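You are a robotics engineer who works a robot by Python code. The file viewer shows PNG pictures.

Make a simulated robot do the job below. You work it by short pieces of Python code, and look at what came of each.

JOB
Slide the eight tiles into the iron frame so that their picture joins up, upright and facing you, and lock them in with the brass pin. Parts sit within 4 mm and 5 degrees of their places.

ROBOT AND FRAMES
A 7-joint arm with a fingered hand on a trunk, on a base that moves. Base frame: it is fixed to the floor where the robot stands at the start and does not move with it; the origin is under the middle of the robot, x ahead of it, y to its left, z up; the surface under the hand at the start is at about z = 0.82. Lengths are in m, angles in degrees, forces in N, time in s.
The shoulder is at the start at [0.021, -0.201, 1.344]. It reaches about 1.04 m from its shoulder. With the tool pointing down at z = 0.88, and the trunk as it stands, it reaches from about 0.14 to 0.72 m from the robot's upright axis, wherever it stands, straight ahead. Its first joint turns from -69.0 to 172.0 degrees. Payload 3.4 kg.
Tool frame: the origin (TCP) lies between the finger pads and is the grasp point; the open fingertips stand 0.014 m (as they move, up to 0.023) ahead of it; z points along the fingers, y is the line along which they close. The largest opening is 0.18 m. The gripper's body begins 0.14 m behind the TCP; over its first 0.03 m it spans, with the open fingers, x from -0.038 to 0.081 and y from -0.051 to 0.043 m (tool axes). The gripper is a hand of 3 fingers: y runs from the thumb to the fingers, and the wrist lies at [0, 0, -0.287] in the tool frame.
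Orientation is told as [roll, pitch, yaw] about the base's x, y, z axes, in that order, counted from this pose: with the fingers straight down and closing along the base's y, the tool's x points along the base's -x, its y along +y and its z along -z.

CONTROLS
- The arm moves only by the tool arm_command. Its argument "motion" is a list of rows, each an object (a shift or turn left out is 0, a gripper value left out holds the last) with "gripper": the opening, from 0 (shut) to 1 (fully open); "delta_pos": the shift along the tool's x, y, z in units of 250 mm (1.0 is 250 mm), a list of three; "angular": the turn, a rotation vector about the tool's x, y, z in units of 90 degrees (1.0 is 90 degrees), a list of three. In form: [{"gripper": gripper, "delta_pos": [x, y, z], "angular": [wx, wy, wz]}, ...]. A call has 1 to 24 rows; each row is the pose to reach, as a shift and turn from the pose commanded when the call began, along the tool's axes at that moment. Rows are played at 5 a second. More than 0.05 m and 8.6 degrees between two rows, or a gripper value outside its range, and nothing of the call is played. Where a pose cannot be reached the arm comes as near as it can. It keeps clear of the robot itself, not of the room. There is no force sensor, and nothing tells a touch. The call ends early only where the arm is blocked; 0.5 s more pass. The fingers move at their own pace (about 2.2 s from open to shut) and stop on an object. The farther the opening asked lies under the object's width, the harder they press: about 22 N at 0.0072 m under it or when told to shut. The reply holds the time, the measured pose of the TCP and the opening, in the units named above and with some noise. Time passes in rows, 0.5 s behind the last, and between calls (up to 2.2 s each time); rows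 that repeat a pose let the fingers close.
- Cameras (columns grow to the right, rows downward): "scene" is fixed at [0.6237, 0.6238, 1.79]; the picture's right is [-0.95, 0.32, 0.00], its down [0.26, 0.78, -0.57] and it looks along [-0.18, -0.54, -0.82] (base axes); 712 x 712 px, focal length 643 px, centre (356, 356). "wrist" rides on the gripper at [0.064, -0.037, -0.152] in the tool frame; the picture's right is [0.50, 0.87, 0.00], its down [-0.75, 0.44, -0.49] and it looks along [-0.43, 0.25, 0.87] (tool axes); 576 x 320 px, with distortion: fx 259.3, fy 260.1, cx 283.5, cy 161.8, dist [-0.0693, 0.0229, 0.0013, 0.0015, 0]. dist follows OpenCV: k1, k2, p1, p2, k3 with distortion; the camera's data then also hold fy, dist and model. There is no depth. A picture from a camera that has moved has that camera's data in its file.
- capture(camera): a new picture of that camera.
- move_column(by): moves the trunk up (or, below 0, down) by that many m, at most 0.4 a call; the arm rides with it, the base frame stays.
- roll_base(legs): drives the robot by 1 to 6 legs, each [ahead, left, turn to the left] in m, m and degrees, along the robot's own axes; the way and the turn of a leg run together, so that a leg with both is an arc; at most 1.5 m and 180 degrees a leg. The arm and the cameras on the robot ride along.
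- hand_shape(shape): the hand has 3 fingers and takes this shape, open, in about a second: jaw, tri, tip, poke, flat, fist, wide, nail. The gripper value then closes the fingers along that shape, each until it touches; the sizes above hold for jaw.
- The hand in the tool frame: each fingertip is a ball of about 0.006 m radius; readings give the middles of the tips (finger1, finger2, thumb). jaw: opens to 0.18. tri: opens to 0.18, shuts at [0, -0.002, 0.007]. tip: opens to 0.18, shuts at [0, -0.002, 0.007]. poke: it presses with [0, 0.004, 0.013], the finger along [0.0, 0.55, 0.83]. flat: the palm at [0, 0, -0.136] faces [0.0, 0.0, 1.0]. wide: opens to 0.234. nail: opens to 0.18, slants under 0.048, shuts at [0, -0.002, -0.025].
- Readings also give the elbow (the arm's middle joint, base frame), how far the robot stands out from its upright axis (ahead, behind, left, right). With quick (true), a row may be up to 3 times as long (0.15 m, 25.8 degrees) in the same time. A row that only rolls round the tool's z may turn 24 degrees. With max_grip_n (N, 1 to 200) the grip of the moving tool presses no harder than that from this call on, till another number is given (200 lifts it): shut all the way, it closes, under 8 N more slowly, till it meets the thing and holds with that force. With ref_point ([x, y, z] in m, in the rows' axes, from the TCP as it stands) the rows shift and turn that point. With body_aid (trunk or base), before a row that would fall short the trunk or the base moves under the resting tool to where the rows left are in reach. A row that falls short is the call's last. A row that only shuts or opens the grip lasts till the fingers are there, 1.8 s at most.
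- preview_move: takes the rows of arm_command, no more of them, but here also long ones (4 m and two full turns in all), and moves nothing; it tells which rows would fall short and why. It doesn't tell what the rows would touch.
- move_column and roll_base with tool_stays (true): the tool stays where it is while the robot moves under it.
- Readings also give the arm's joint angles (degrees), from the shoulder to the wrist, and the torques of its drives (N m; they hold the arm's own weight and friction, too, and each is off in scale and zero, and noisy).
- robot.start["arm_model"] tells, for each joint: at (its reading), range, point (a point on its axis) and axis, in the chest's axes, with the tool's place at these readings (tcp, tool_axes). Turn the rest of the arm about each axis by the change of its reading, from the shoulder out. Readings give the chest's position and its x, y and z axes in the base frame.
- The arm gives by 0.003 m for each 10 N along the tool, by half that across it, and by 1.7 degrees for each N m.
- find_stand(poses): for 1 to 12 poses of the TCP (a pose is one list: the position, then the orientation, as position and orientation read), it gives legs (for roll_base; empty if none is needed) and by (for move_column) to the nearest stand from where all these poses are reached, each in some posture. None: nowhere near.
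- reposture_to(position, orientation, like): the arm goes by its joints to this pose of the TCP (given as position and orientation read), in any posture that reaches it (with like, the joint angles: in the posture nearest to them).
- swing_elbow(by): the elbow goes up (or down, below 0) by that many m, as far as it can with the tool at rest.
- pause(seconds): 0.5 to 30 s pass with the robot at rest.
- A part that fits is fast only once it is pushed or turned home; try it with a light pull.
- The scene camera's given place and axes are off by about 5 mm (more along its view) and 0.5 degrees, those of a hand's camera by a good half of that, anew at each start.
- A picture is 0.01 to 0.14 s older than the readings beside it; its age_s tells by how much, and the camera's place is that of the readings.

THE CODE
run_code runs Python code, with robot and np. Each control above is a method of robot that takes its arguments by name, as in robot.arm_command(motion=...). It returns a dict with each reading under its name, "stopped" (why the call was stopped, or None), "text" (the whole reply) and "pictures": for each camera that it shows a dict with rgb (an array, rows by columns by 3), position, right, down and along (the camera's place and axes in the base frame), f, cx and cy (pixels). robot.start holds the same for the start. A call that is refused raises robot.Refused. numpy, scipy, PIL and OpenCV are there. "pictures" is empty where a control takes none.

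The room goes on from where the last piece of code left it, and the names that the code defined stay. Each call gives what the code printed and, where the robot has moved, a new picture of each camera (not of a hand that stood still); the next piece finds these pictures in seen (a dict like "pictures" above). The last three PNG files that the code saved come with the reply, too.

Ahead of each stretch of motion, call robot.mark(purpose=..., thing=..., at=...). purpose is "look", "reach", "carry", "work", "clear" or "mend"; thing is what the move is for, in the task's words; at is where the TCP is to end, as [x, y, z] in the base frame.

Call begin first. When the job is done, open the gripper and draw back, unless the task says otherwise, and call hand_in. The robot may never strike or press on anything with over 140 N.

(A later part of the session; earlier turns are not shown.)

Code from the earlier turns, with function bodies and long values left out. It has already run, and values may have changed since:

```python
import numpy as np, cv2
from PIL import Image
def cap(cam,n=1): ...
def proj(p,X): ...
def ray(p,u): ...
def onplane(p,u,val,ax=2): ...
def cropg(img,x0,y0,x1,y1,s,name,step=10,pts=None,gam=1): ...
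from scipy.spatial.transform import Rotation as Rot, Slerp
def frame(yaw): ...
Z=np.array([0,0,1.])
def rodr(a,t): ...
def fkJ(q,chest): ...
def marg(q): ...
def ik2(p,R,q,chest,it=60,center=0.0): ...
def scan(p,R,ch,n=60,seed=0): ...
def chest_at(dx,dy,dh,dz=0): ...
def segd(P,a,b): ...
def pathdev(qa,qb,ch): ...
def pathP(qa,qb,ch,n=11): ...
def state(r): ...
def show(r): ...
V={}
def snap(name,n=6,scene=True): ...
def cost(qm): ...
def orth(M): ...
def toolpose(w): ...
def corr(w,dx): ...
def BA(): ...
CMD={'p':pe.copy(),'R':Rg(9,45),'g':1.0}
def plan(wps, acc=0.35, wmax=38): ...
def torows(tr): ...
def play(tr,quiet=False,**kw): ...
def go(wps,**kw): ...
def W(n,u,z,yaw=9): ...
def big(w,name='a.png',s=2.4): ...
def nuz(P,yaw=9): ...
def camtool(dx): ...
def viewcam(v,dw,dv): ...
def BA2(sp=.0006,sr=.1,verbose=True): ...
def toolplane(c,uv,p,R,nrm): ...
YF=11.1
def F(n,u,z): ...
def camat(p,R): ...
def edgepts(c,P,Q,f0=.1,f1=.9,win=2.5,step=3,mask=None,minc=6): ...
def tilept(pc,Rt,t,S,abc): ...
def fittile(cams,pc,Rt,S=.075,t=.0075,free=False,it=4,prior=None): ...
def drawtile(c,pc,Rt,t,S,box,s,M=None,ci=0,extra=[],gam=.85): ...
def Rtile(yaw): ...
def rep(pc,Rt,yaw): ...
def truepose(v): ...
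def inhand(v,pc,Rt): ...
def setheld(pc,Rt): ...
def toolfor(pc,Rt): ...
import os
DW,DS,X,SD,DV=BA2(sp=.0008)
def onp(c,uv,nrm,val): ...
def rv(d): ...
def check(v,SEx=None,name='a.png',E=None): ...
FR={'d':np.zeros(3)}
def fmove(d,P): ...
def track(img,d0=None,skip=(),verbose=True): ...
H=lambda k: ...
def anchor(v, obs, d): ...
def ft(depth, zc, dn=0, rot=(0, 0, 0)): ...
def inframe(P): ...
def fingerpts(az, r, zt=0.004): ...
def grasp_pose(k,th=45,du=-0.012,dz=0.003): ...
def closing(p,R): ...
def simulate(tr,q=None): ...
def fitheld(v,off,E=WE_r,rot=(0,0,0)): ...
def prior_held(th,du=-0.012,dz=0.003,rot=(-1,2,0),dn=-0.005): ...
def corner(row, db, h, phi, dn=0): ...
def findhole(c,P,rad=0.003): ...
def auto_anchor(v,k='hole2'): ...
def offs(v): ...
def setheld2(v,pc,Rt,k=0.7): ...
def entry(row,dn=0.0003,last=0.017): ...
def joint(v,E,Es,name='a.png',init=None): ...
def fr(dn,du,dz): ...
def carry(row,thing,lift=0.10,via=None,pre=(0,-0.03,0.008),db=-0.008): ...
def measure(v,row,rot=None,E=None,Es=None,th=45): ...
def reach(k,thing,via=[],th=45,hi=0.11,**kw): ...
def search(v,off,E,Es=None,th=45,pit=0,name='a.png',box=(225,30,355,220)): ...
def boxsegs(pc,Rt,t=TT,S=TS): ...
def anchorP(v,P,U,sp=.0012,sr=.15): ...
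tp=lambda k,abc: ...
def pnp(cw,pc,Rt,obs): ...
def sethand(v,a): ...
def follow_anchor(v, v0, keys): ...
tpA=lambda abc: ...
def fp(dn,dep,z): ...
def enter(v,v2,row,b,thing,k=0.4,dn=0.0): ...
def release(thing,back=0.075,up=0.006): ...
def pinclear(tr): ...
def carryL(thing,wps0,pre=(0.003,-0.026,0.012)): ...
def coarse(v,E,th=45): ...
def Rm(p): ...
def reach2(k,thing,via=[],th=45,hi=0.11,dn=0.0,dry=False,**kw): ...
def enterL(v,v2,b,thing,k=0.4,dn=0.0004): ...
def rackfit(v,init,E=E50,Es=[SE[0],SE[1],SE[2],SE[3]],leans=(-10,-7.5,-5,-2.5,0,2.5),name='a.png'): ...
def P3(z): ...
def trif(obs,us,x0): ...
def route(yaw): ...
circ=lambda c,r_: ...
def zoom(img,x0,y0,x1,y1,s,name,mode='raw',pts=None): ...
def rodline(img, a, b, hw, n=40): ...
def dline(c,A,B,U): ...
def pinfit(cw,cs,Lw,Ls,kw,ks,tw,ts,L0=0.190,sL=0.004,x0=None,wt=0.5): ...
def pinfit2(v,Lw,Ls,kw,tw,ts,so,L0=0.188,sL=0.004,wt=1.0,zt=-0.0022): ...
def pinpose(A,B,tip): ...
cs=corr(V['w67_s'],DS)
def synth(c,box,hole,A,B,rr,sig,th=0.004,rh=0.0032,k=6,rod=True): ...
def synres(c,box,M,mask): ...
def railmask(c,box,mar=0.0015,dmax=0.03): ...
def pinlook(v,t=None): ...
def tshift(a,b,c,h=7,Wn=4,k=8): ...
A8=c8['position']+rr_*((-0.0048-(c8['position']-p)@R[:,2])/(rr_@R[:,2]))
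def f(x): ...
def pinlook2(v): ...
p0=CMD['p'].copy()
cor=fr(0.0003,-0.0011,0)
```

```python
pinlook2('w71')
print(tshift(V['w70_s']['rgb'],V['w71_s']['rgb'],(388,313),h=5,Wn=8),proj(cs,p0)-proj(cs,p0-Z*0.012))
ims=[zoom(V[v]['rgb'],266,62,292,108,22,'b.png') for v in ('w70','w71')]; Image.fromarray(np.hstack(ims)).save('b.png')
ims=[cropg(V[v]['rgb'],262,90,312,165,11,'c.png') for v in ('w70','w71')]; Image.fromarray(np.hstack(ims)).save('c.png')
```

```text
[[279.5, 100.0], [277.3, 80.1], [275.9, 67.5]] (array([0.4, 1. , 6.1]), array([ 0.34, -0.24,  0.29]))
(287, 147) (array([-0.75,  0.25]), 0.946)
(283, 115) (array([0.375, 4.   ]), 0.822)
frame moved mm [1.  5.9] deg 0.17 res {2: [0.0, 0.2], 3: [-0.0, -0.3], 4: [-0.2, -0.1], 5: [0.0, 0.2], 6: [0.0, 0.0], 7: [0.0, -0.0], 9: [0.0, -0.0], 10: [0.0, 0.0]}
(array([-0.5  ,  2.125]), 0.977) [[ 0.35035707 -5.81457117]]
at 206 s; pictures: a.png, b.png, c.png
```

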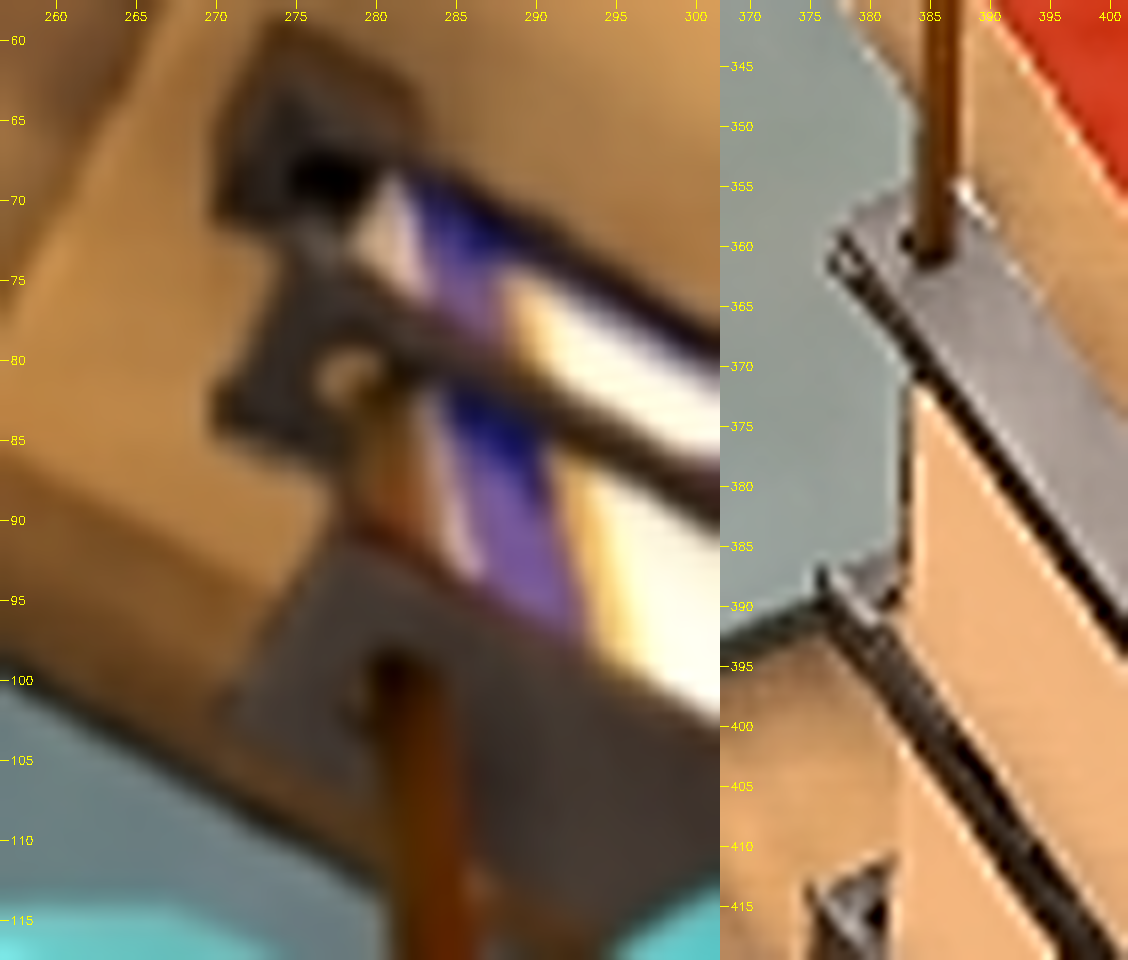

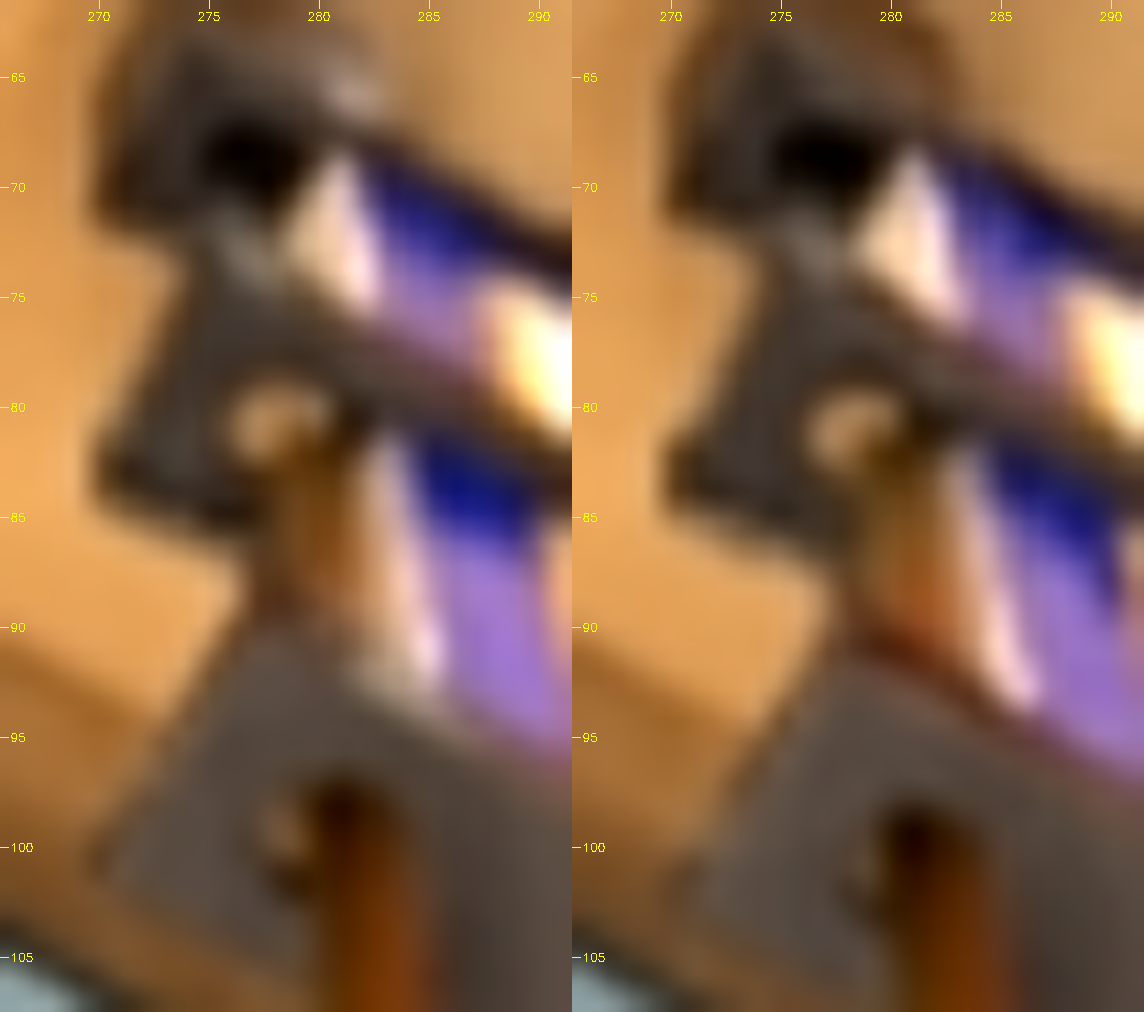

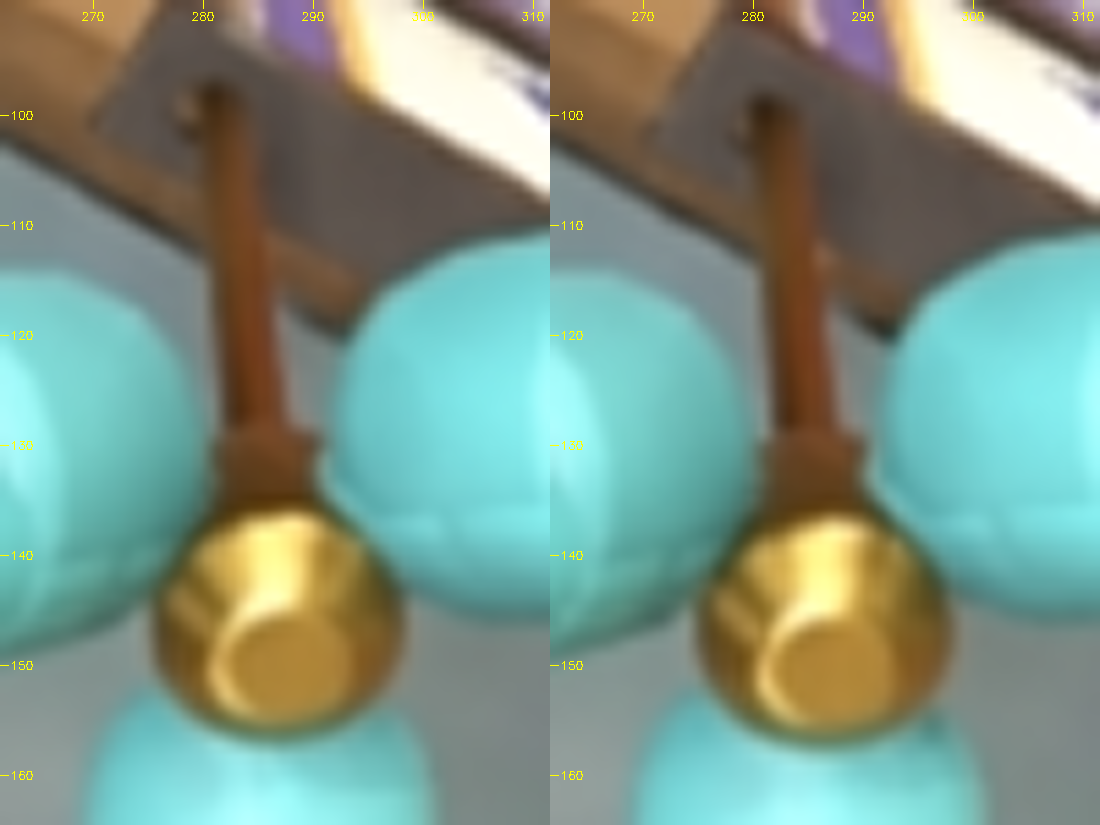

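```python
def pinstate(v,uh,ktop,rod2,tip,ztip,zt=-0.0052):
    anchorP(v,[H('hole2'),H('hole1'),H('hole0')],uh); c=viewcam(v,DW,DV[v]); p,R=truepose(v)
    rr_=ray(c,ktop)[0]; A=c['position']+rr_*((zt-(c['position']-p)@R[:,2])/(rr_@R[:,2]))
    M=onplane(c,rod2,1.0427)[0]; B=onplane(c,tip,ztip)[0]
    print('top',inframe(A)[0].tolist(),'at hole2',inframe(M)[0].tolist(),'tip',inframe(B)[0].tolist(),'in hand',(R.T@(A-p)*1e3).round(1),'L',np.linalg.norm(A-B).round(4),offs(v))
    return A,M,B
print(inframe([H('hole2'),H('hole1'),H('hole0')]))
_=pinstate('w70',[(280.2,99.6),(278.5,81.2),(276.8,68.8)],(287.1,150.0),(281.1,99.4),(279.7,82.6),0.9657,zt=-0.0048)
_=pinstate('w71',[(280.7,101.0),(278.6,81.5),(276.9,68.8)],(286.9,150.5),(281.3,101.1),(280.1,82.7),0.9612,zt=-0.0058)
# knob from the scene as well
for v in ('w70','w71'):
    zoom(V[v+'_s']['rgb'],372,300,404,366,14,v+'.png')
Image.fromarray(np.hstack([np.array(Image.open(v+'.png')) for v in ('w70','w71')])).save('a.png'); os.remove('w70.png'); os.remove('w71.png')
cs=corr(V['w71_s'],DS); print(proj(cs,np.array([fp(0.0003,0.0081,z) for z in (1.0427,1.149,1.154)])))
```

```text
[[ 3.0000e-01  8.1000e+00  1.0427e+03]
 [-2.0000e-01  8.0000e+00  9.6120e+02]
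 [-2.0000e-01  8.0000e+00  8.7940e+02]]
w70 anchor nuz [-0.9 -2.2 -0.4] [-0.16  0.05  0.  ] [ 0.1  0.2 -0.4 -0.4 -0.1 -0.2]
top [-1.0, 7.9, 1156.2] at hole2 [-0.4, 8.7, 1042.7] tip [0.1, 10.3, 965.7] in hand [ 0.3  2.2 -4.8] L 0.1906 (array([-0.5, -0.6, 14. ]), array([ 0.06, -0.01,  0.16]))
w71 anchor nuz [-0.2 -1.5 -0.1] [-0.12  0.04  0.  ] [ 0.   0.2 -0.2 -0.3 -0.1 -0.3]
top [-0.5, 7.6, 1149.2] at hole2 [-0.1, 8.6, 1042.7] tip [0.4, 10.9, 961.2] in hand [ 0.3  2.  -5.8] L 0.188 (array([ 0.1, -0.5,  6. ]), array([ 0.23, -0.19,  0.29]))
[[384.74201514 359.83368248]
 [387.54172919 312.82532822]
 [387.6883712  310.36314834]]
at 206 s; pictures: a.png
```

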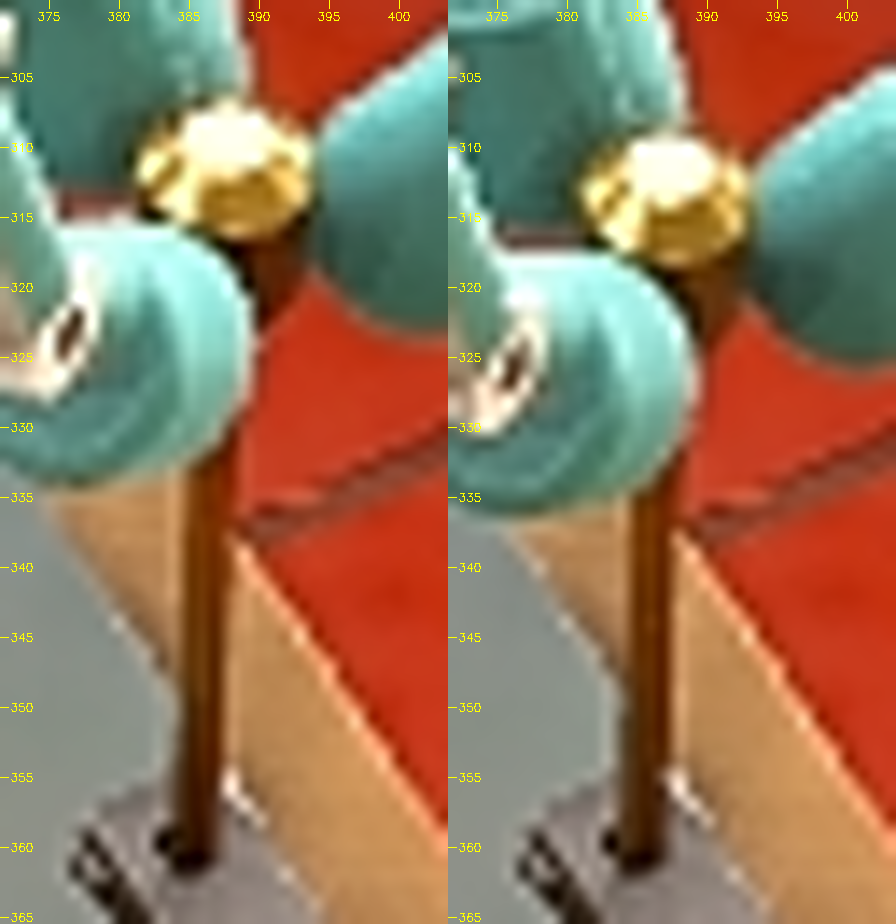

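```python
def tiltpose(tn,tu,shift):
    # swing the tip by -tn, -tu degrees about the knob
    n_,u_=frame(YF+FR['d'][2]); Rc=Rot.from_rotvec(np.radians(-tu*n_+tn*u_)).as_matrix()
    return CMD['p']+shift,Rc@CMD['R']
p1,R1=tiltpose(0.2,0.95,fr(0.0005,0.0006,0.0085))
print(((R1@CMD['R'].T@(-Z*0.185))+Z*0.185)@Rtile(YF)*1e3)
robot.mark(purpose='mend',thing='brass pin: its tip stood on the rim of the middle hole',at=p1.tolist())
r=go([dict(p=CMD['p']+Z*0.007,v=.03),dict(p=p1,R=R1,v=.008)]); pinlook2('w72')
ims=[zoom(V[v]['rgb'],266,62,292,108,22,'b.png') for v in ('w71','w72')]; Image.fromarray(np.hstack(ims)).save('b.png')
```

```text
[-0.63411905 -3.06969312  0.02655629]
t 207.7 stop None pos [0.4257, 0.1569, 1.1461] ori [2.1, 0.7, 11.2] gap 0.0116 
  q [111.6, 14.8, -95.0, 118.3, 108.7, -78.8, 9.7] elbow [0.4609, -0.2166, 1.4804] 
  tq [14.48, 0.47, 14.24, -1.56, -0.92, 0.03, 0.11] tips [[0.01, 0.0056, 0.0072], [-0.009, 0.0062, 0.0067], [-0.0003, -0.0102, 0.006]]
  rows 6 cam-cmd mm [-0.7  0.3  0.3] deg [-0.03  0.02  0.1 ]
[[280.8, 101.1], [279.2, 82.3], [278.2, 70.4]] (array([-0.7, -0.1,  2.2]), array([0.1 , 0.02, 0.13]))
(287, 147) (array([-0.875, -0.375]), 0.95)
(283, 115) (array([0.875, 4.   ]), 0.785)
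frame moved mm [1.  5.9] deg 0.18 res {2: [0.0, 0.1], 3: [-0.0, -0.3], 4: [-0.0, -0.0], 5: [-0.0, 0.2], 6: [-0.0, -0.0], 7: [0.0, -0.0], 9: [0.0, -0.0], 10: [0.0, -0.0]}
at 208 s; pictures: scene, wrist, a.png, b.png
```

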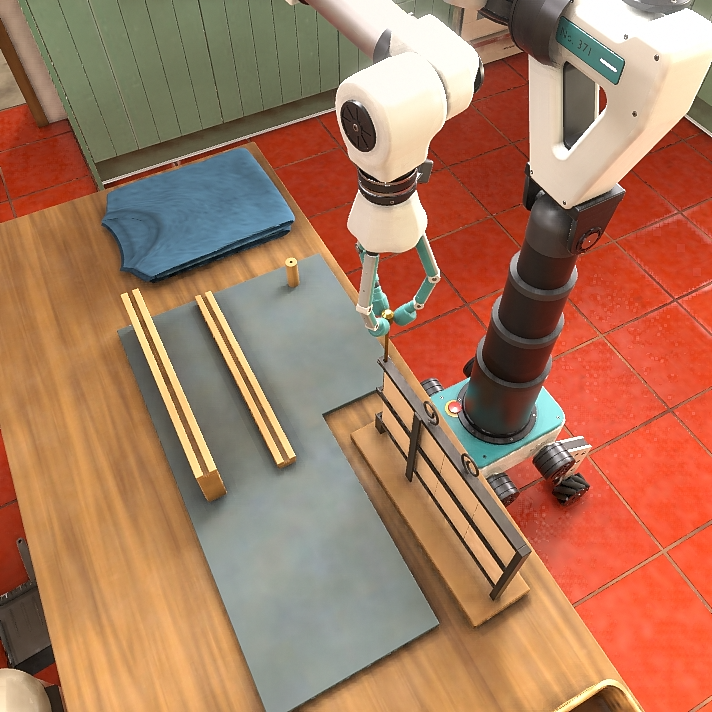

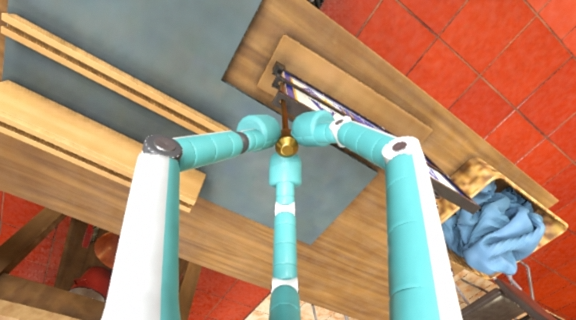

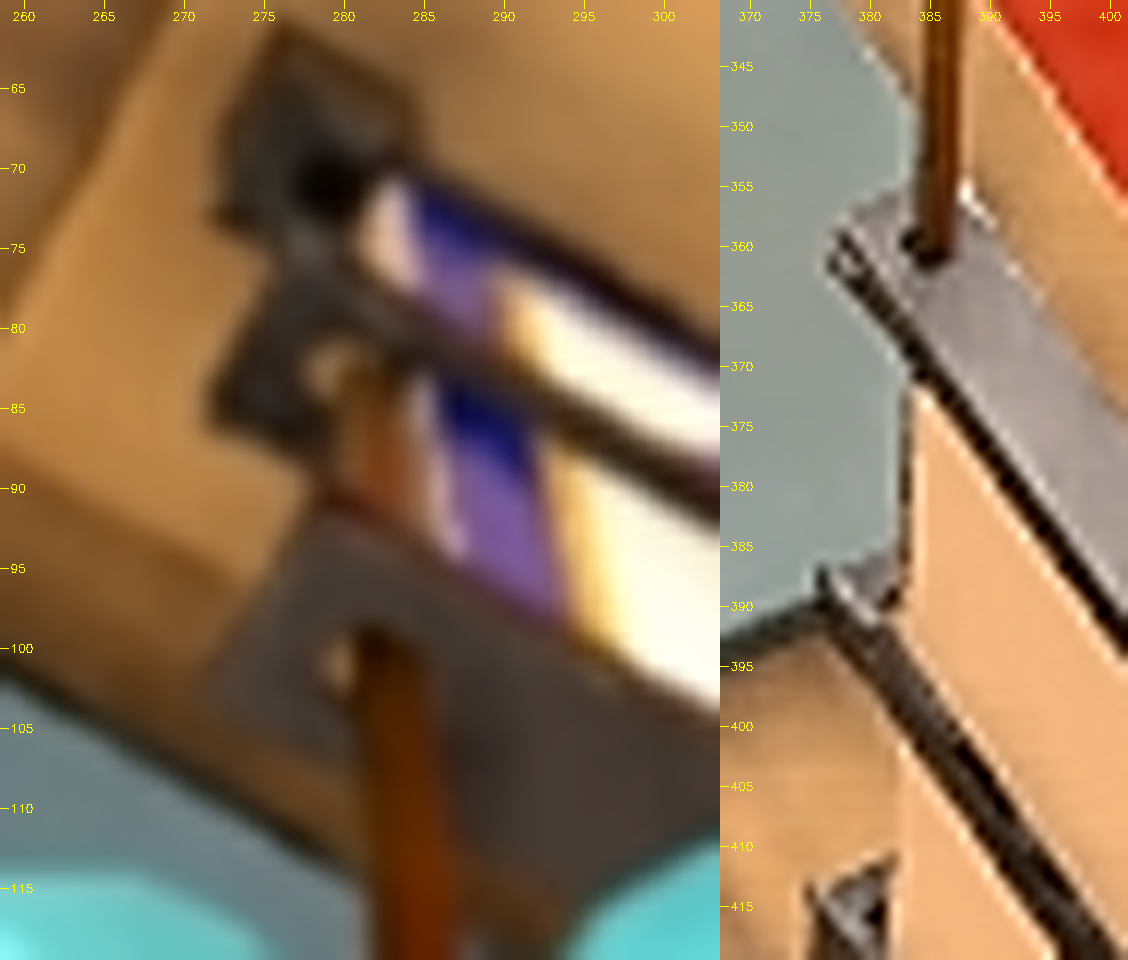

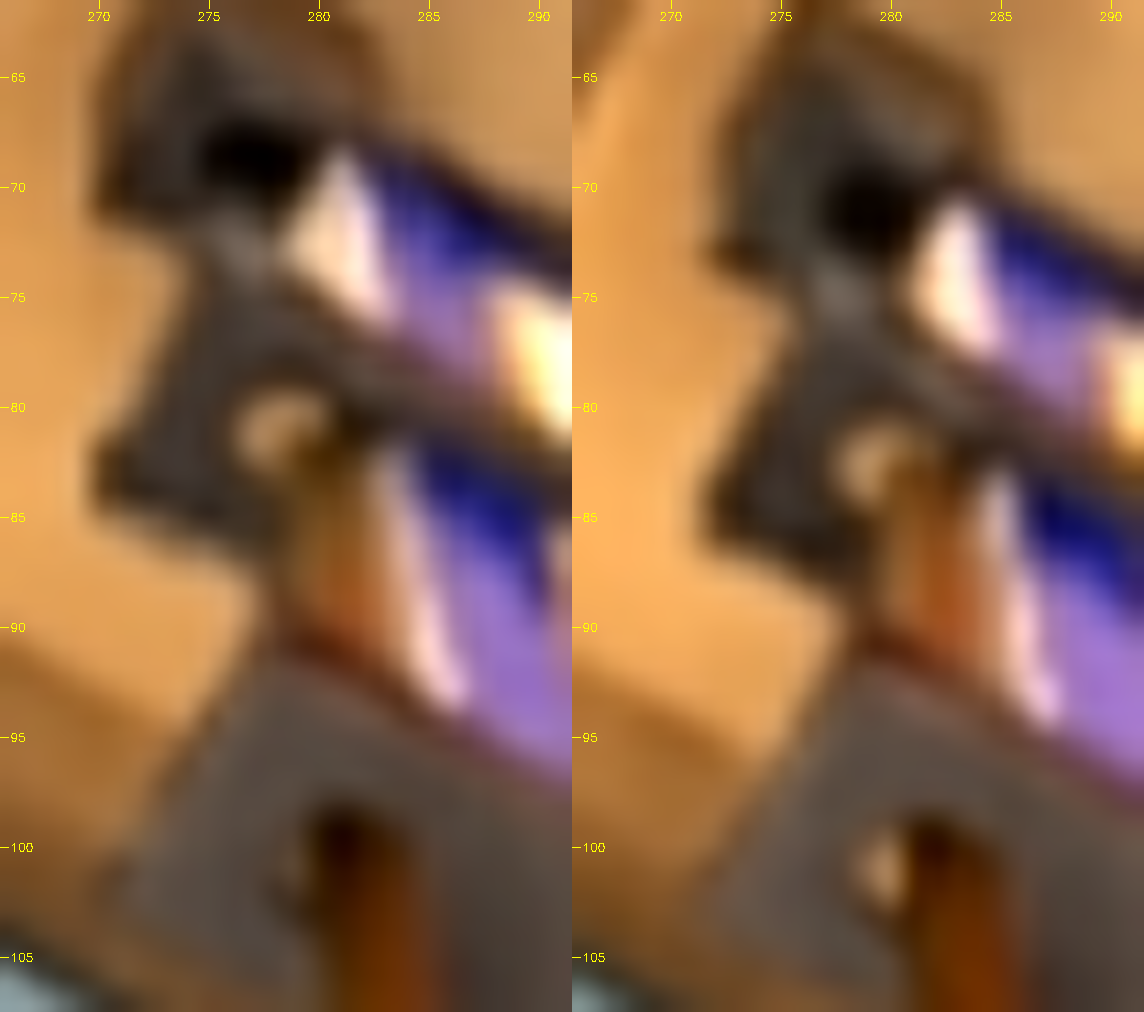

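```python
A,M,B=pinstate('w72',[(281.5,101.4),(280.0,83.1),(278.9,71.1)],(286.8,149.9),(282.3,101.3),(281.3,83.7),0.963,zt=-0.0050)
for c in [(277,78),(289,80),(273,100),(288,96)]: print(c,tshift(V['w71']['rgb'],V['w72']['rgb'],c,h=4))
print(V['w72']['rgb'][78:92,275:287].mean(2).round().astype(int))
print(V['w72']['rgb'][96:108,276:288].mean(2).round().astype(int))
print(V['w72_s']['rgb'][350:364,381:390].mean(2).round().astype(int))
```

```text
w72 anchor nuz [-0.  -0.9 -0. ] [-0.08  0.02  0.  ] [ 0.   0.2 -0.1 -0.2 -0.1 -0.2]
top [-0.8, 8.0, 1153.1] at hole2 [-0.4, 8.7, 1042.7] tip [-0.5, 9.9, 963.0] in hand [ 0.3  2.  -5. ] L 0.1901 (array([-0.8, -0.9,  2.2]), array([0.03, 0.05, 0.13]))
(277, 78) (array([1.375, 1.375]), 0.935)
(289, 80) (array([1.5 , 1.75]), 0.996)
(273, 100) (array([0.625, 0.875]), 0.95)
(288, 96) (array([1. , 0.5]), 0.989)
[[ 88  76  73  73  74  79  84  89  91 108 115 124]
 [ 82  73  73  71  68  70  82  91  86  81  86 102]
 [ 71  71  71  69  67  70  70  80  86  81  77  84]
 [ 67  69  70  78  91  94  82  76  72  71  69  76]
 [ 65  66  72  99 119 107  89  79  60  59  66  67]
 [ 67  65  73 103 120  91  76  72  61  74  93  71]
 [ 69  66  65  85 104  85  79  74  71  99 129  85]
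 [ 66  65  62  61  72  81  85  80  85 115 143  94]
 [ 63  56  55  57  64  84  90  86  95 121 143 106]
 [ 84  64  59  61  69  88  95  88  95 114 134 123]
 [121  95  78  70  73  92  98  90  96 112 133 148]
 [143 133 112  83  76  93  99  91  96 111 135 163]
 [142 141 127  92  71  79  89  92  97 112 137 173]
 [139 138 118  83  65  65  71  84  94 111 135 168]]
[[ 98  90  85  84  85  85  84  84  85  85  85  87]
 [ 93  86  84  84  85  84  84  84  83  82  84  89]
 [ 89  84  84  85  83  79  79  81  84  80  81  84]
 [ 89  85  84  84  82  62  55  67  78  80  81  83]
 [ 87  83  84  92  98  57  43  53  63  73  81  82]
 [ 84  80  83 103 112  62  49  56  59  69  79  80]
 [ 83  80  79  89 102  62  56  60  62  70  79  78]
 [ 85  82  78  72  74  56  60  63  64  70  78  76]
 [ 86  83  82  78  67  59  64  65  66  70  75  74]
 [ 85  82  81  82  78  64  65  66  67  68  72  70]
 [ 84  81  80  81  80  67  63  66  68  68  68  66]
 [ 88  87  84  83  80  69  62  64  68  69  68  66]]
[[149 152 162 117  51  57  53 148 141]
 [149 151 163 113  43  54  54 153 134]
 [148 151 163 113  39  53  53 147 134]
 [149 151 166  84  34  61  53 144 125]
 [149 153 170  85  52  56  53 136 112]
 [154 159 137  72  52  52  65 211 115]
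 [124 116 136  71  51  48  74 232 116]
 [118 122 144  72  48  45  69 124 207]
 [132 139 153  77  48  43  74 117 107]
 [134 152  63  28  47  39  78 129 117]
 [136 153  25  44  39  31  80 134 140]
 [144 145 137  32  15  24  84 129 136]
 [170 143 137  78  57  97 133 134 132]
 [109 146 113 131 116 130 127 137 141]]
at 208 s; pictures: none, as the robot has not moved
```

```python
p1,R1=tiltpose(0.0,0.6,fr(0.0001,0.0021,0.0))
r=go([dict(p=p1,R=R1,v=.008)]); pinlook2('w73')
ims=[zoom(V[v]['rgb'],266,62,292,108,22,'b.png') for v in ('w72','w73')]; Image.fromarray(np.hstack(ims)).save('b.png')
for c in [(277,78),(289,80),(273,100),(288,96)]: print(c,tshift(V['w72']['rgb'],V['w73']['rgb'],c,h=4))
print(V['w73']['rgb'][78:92,275:287].mean(2).round().astype(int))
```

```text
t 208.9 stop None pos [0.4263, 0.1581, 1.1458] ori [1.6, 0.6, 11.4] gap 0.0116 
  q [111.6, 14.0, -95.1, 117.6, 108.8, -79.3, 9.8] elbow [0.4631, -0.2106, 1.4829] 
  tq [14.48, 0.87, 13.44, -1.9, -1.1, 0.15, 0.11] tips [[0.01, 0.0056, 0.0072], [-0.009, 0.0062, 0.0067], [-0.0003, -0.0102, 0.006]]
  rows 3 cam-cmd mm [ 0.2 -0.6  0. ] deg [ 0.09 -0.06  0.3 ]
[[281.9, 99.9], [280.8, 81.6], [280.1, 70.0]] (array([ 1.2, -1.1,  0.3]), array([ 0.05, -0.05,  0.11]))
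(287, 147) (array([-0.875, -0.375]), 0.965)
(283, 115) (array([0.75, 4.  ]), 0.785)
frame moved mm [1.  5.9] deg 0.18 res {2: [0.0, 0.1], 3: [-0.0, -0.3], 4: [-0.0, -0.0], 5: [-0.0, 0.2], 6: [-0.0, -0.0], 7: [0.0, -0.0], 9: [0.0, -0.0], 10: [0.0, -0.0]}
(277, 78) (array([ 0.625, -0.375]), 0.899)
(289, 80) (array([ 0.75, -0.5 ]), 0.996)
(273, 100) (array([-0.375, -0.875]), 0.969)
(288, 96) (array([ 0.125, -0.875]), 0.979)
[[106  76  66  67  68  71  75  82  84  91 101 102]
 [ 88  70  68  67  66  65  68  80  85  88  80  79]
 [ 74  68  67  66  67  68  67  66  73  84  76  73]
 [ 69  66  66  64  72  74  68  58  51  65  67  66]
 [ 66  64  66  73  77  73  61  58  46  53  72  66]
 [ 68  68  69  81  80  77  67  68  58  74 121  99]
 [ 66  68  67  64  69  79  73  74  70  99 147 131]
 [ 63  63  64  63  71  82  77  80  89 117 153 157]
 [ 87  72  69  69  74  86  84  88 104 128 150 171]
 [118  99  87  77  77  88  88  91 109 127 144 176]
 [141 132 114  85  76  86  88  93 109 121 137 173]
 [145 145 130  95  76  76  84  95 110 122 136 167]
 [143 143 125  89  74  69  73  87 106 120 133 163]
 [141 136 113  89  80  74  71  77  89 107 127 165]]
at 209 s; pictures: scene, wrist, a.png, b.png
```

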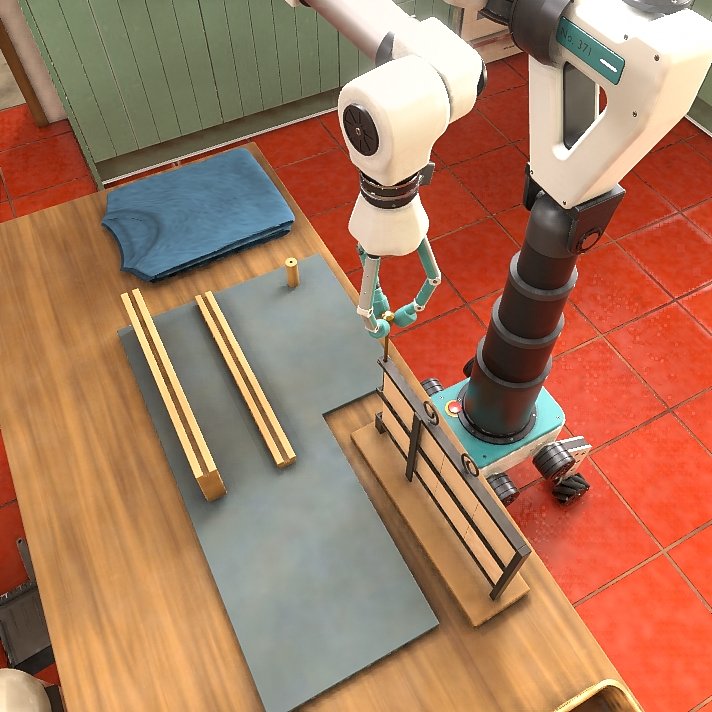

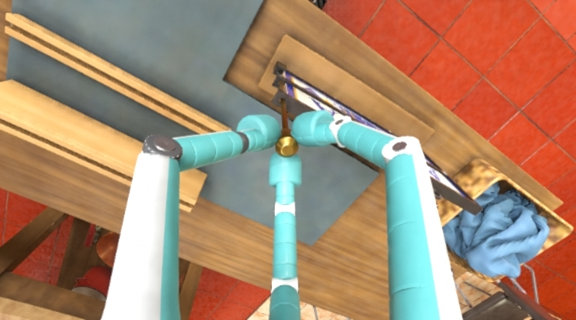

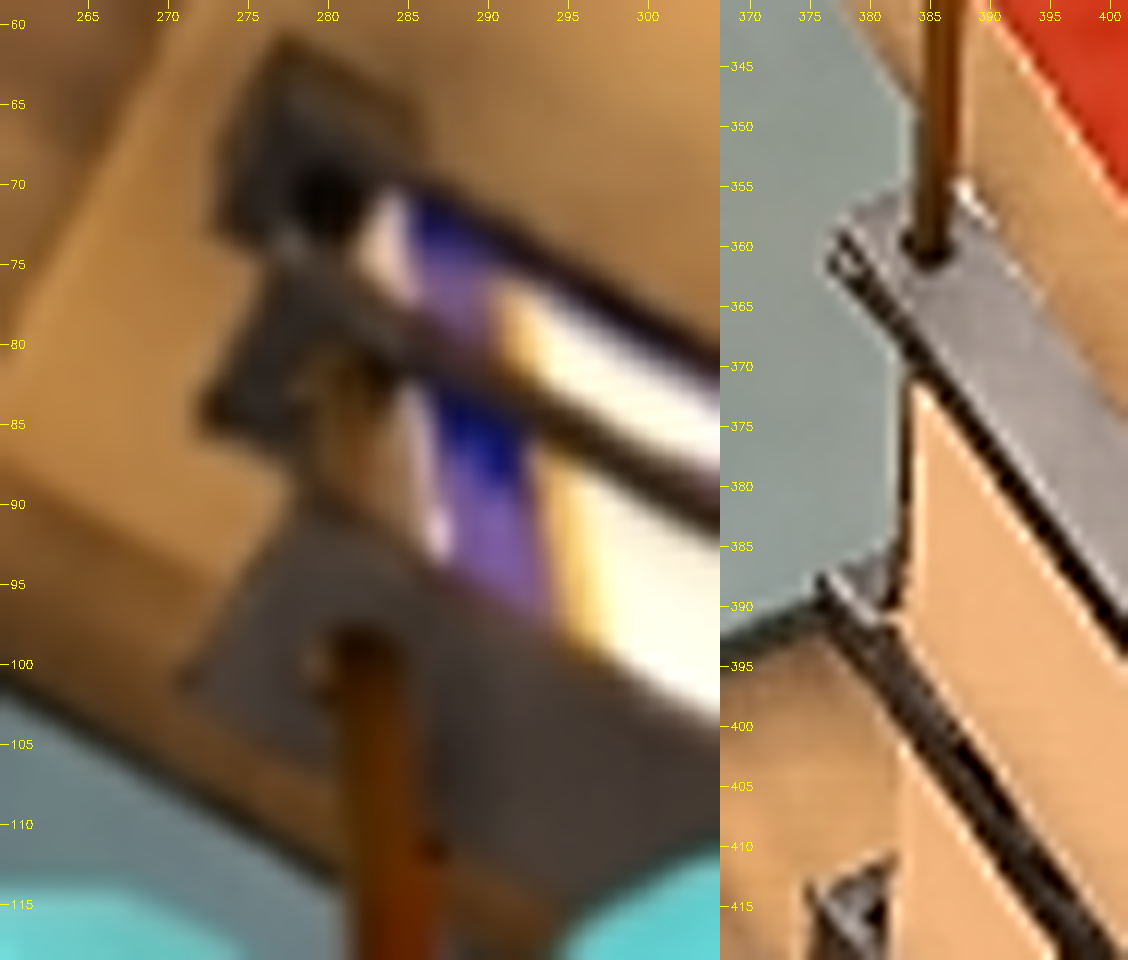

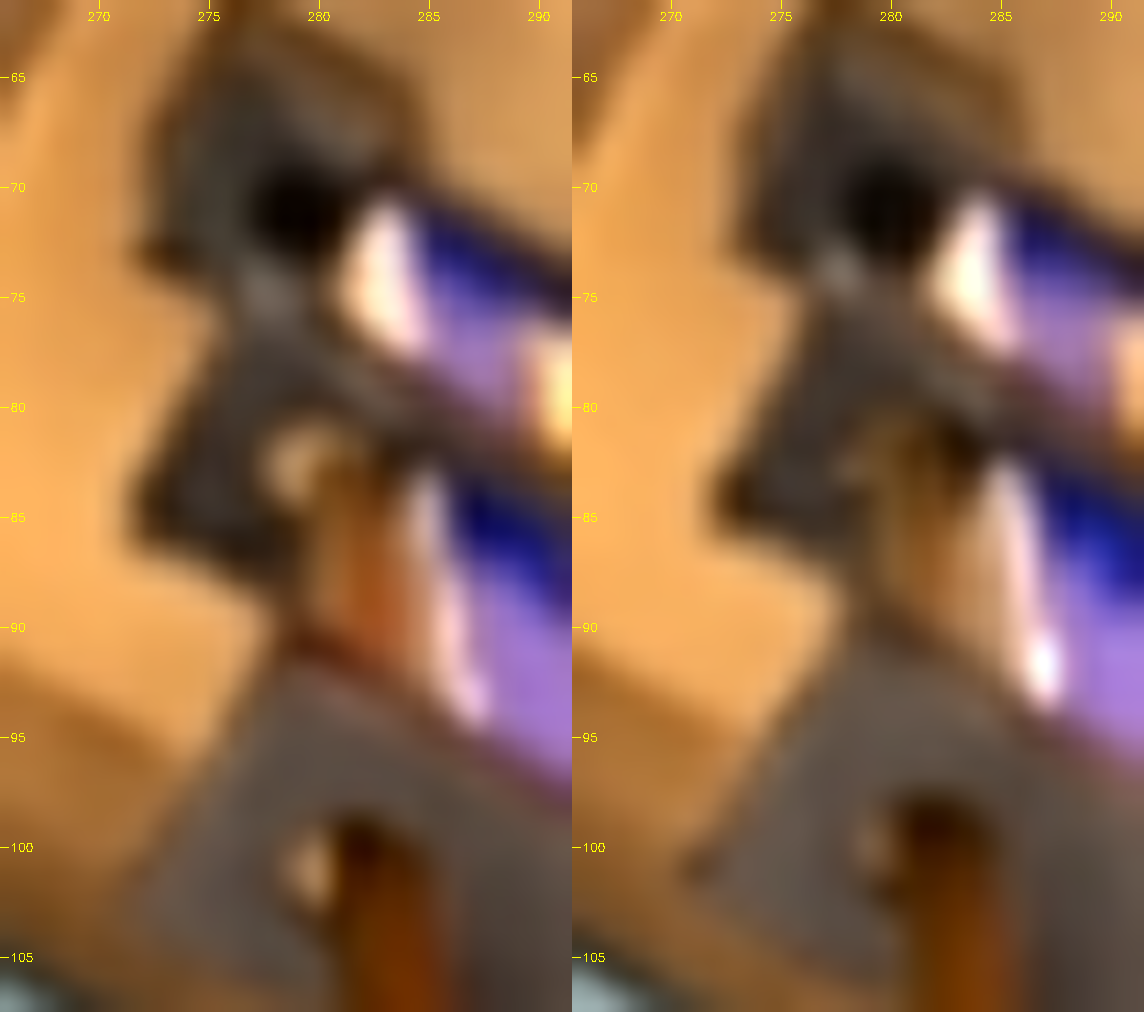

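```python
robot.mark(purpose='work',thing='brass pin',at=np.r_[CMD['p'][:2],1.06].tolist())
r=go([dict(p=CMD['p']-Z*0.0072,v=.012)]); pinlook2('w74')
print(tshift(V['w73_s']['rgb'],V['w74_s']['rgb'],(388,314),h=5,Wn=8))
```

```text
t 210.3 stop None pos [0.4264, 0.1581, 1.139] ori [1.6, 0.6, 11.4] gap 0.0116 
  q [111.1, 14.0, -95.7, 118.1, 108.0, -78.8, 10.1] elbow [0.4632, -0.2092, 1.4787] 
  tq [13.78, 1.73, 12.94, -1.87, -1.09, 0.3, 0.17] tips [[0.01, 0.0056, 0.0072], [-0.009, 0.0062, 0.0067], [-0.0003, -0.0102, 0.006]]
  rows 4 cam-cmd mm [ 0.3 -0.6  0.4] deg [ 0.09 -0.06  0.3 ]
[[280.3, 102.6], [279.4, 83.4], [278.9, 71.3]] (array([-0.6, -0.2,  1.5]), array([ 0.1 , -0.03,  0.12]))
(287, 147) (array([-1.   , -0.375]), 0.942)
(283, 115) (array([0.75, 4.  ]), 0.771)
frame moved mm [1.  5.9] deg 0.18 res {2: [0.0, 0.1], 3: [-0.0, -0.3], 4: [-0.0, -0.0], 5: [-0.0, 0.2], 6: [-0.0, -0.0], 7: [0.0, -0.0], 9: [0.0, -0.0], 10: [0.0, -0.0]}
(array([0.125, 3.   ]), 0.985)
at 210 s; pictures: scene, wrist, a.png
```

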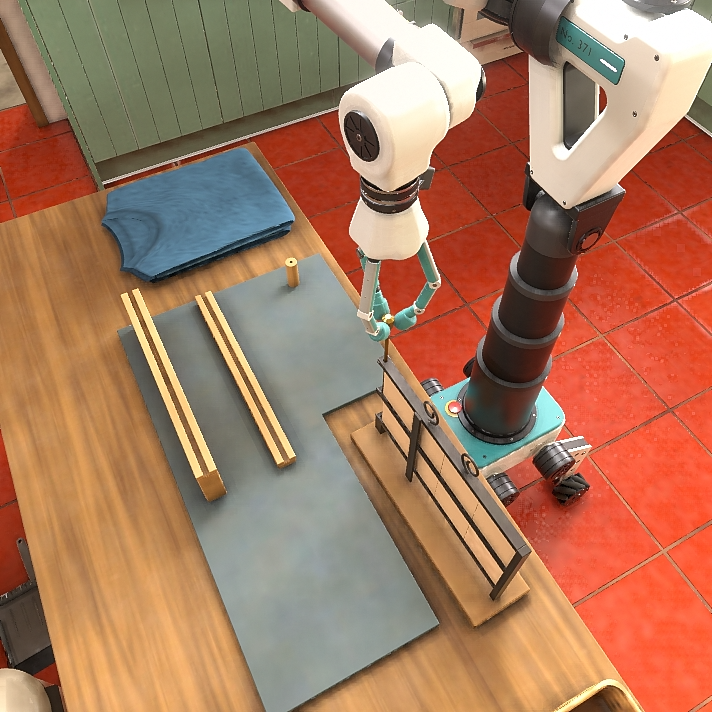

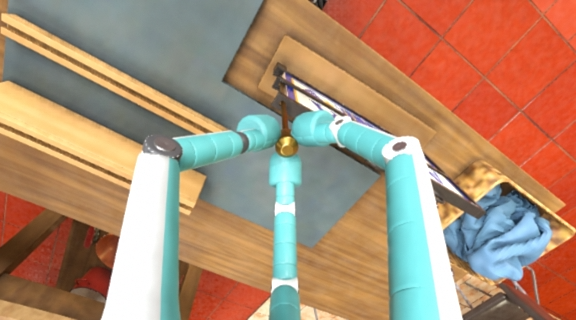

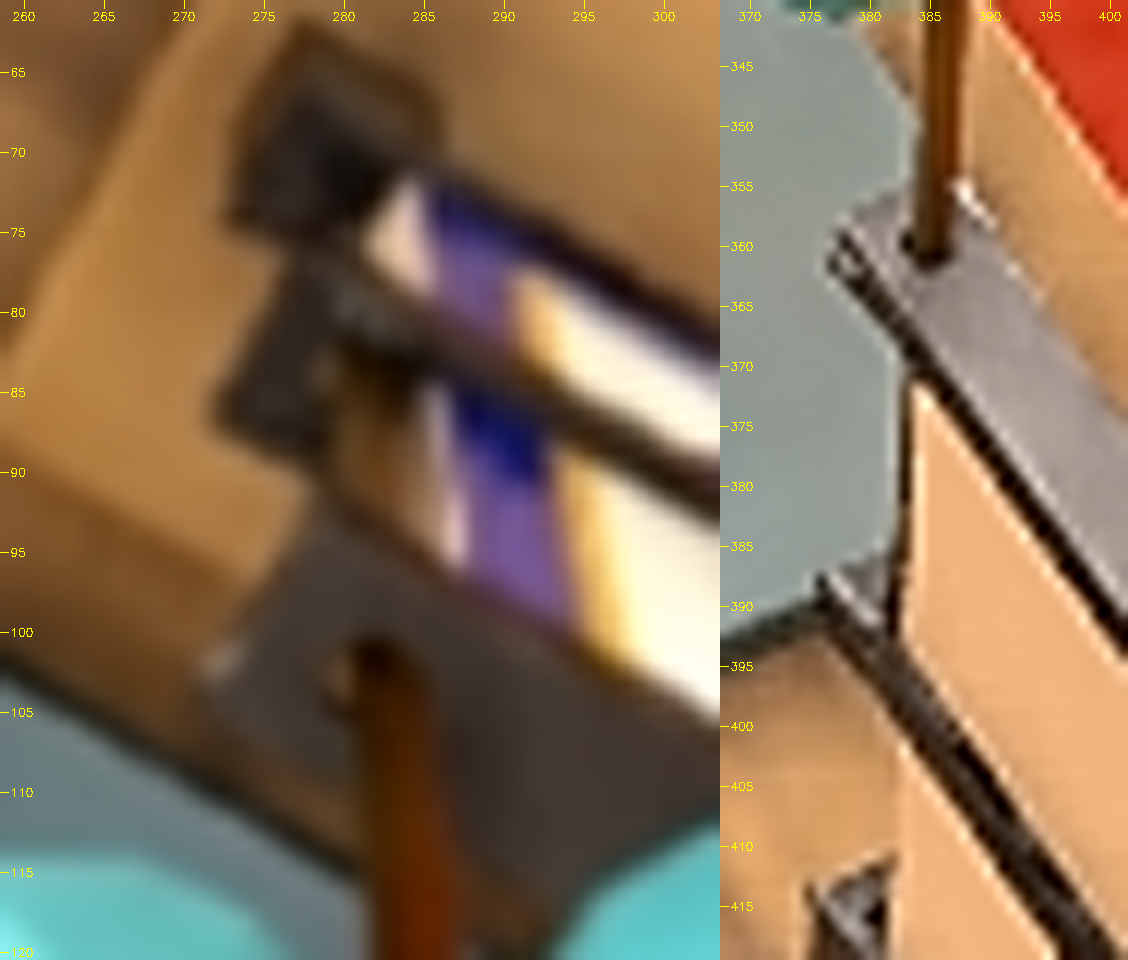

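```python
p0=CMD['p'].copy(); pe=np.r_[(p0+fr(0.0001,-0.0005,0))[:2],1.0665]
r=go([dict(p=pe,v=.05)]); pinlook2('w75')
c=viewcam('w75',DW,DV['w75']); u=proj(c,H('hole0'))[0].astype(int)
zoom(V['w75']['rgb'],u[0]-14,u[1]-12,u[0]+16,u[1]+34,22,'b.png');
cropg(V['w75']['rgb'],250,60,330,170,9,'c.png');
```

```text
t 212.3 stop None pos [0.426, 0.1568, 1.0661] ori [1.6, 0.6, 11.3] gap 0.0115 
  q [106.4, 12.9, -102.5, 119.7, 99.8, -73.2, 12.3] elbow [0.4763, -0.202, 1.4449] 
  tq [14.06, 0.31, 13.35, -1.18, -1.12, 0.46, 0.08] tips [[0.01, 0.0056, 0.0072], [-0.009, 0.0062, 0.0067], [0.0007, -0.01, 0.0068]]
  rows 8 cam-cmd mm [-0.3 -1.4 -0.4] deg [ 0.09 -0.06  0.2 ]
[[280.9, 130.1], [279.6, 98.8], [278.8, 81.1]] (array([-0.5,  1.1,  1.5]), array([ 0.21, -0.06,  0.12]))
(287, 147) (array([-1.125, -0.5  ]), 0.909)
(283, 115) (array([-1.   , -0.875]), 0.549)
frame moved mm [1. 6.] deg 0.18 res {2: [0.2, 0.2], 3: [0.0, -0.3], 4: [-0.2, -0.2], 5: [0.0, 0.2], 6: [0.0, 0.0], 7: [-0.0, 0.0], 9: [-0.0, 0.0], 10: [0.0, 0.0]}
at 212 s; pictures: scene, wrist, a.png, b.png, c.png
```

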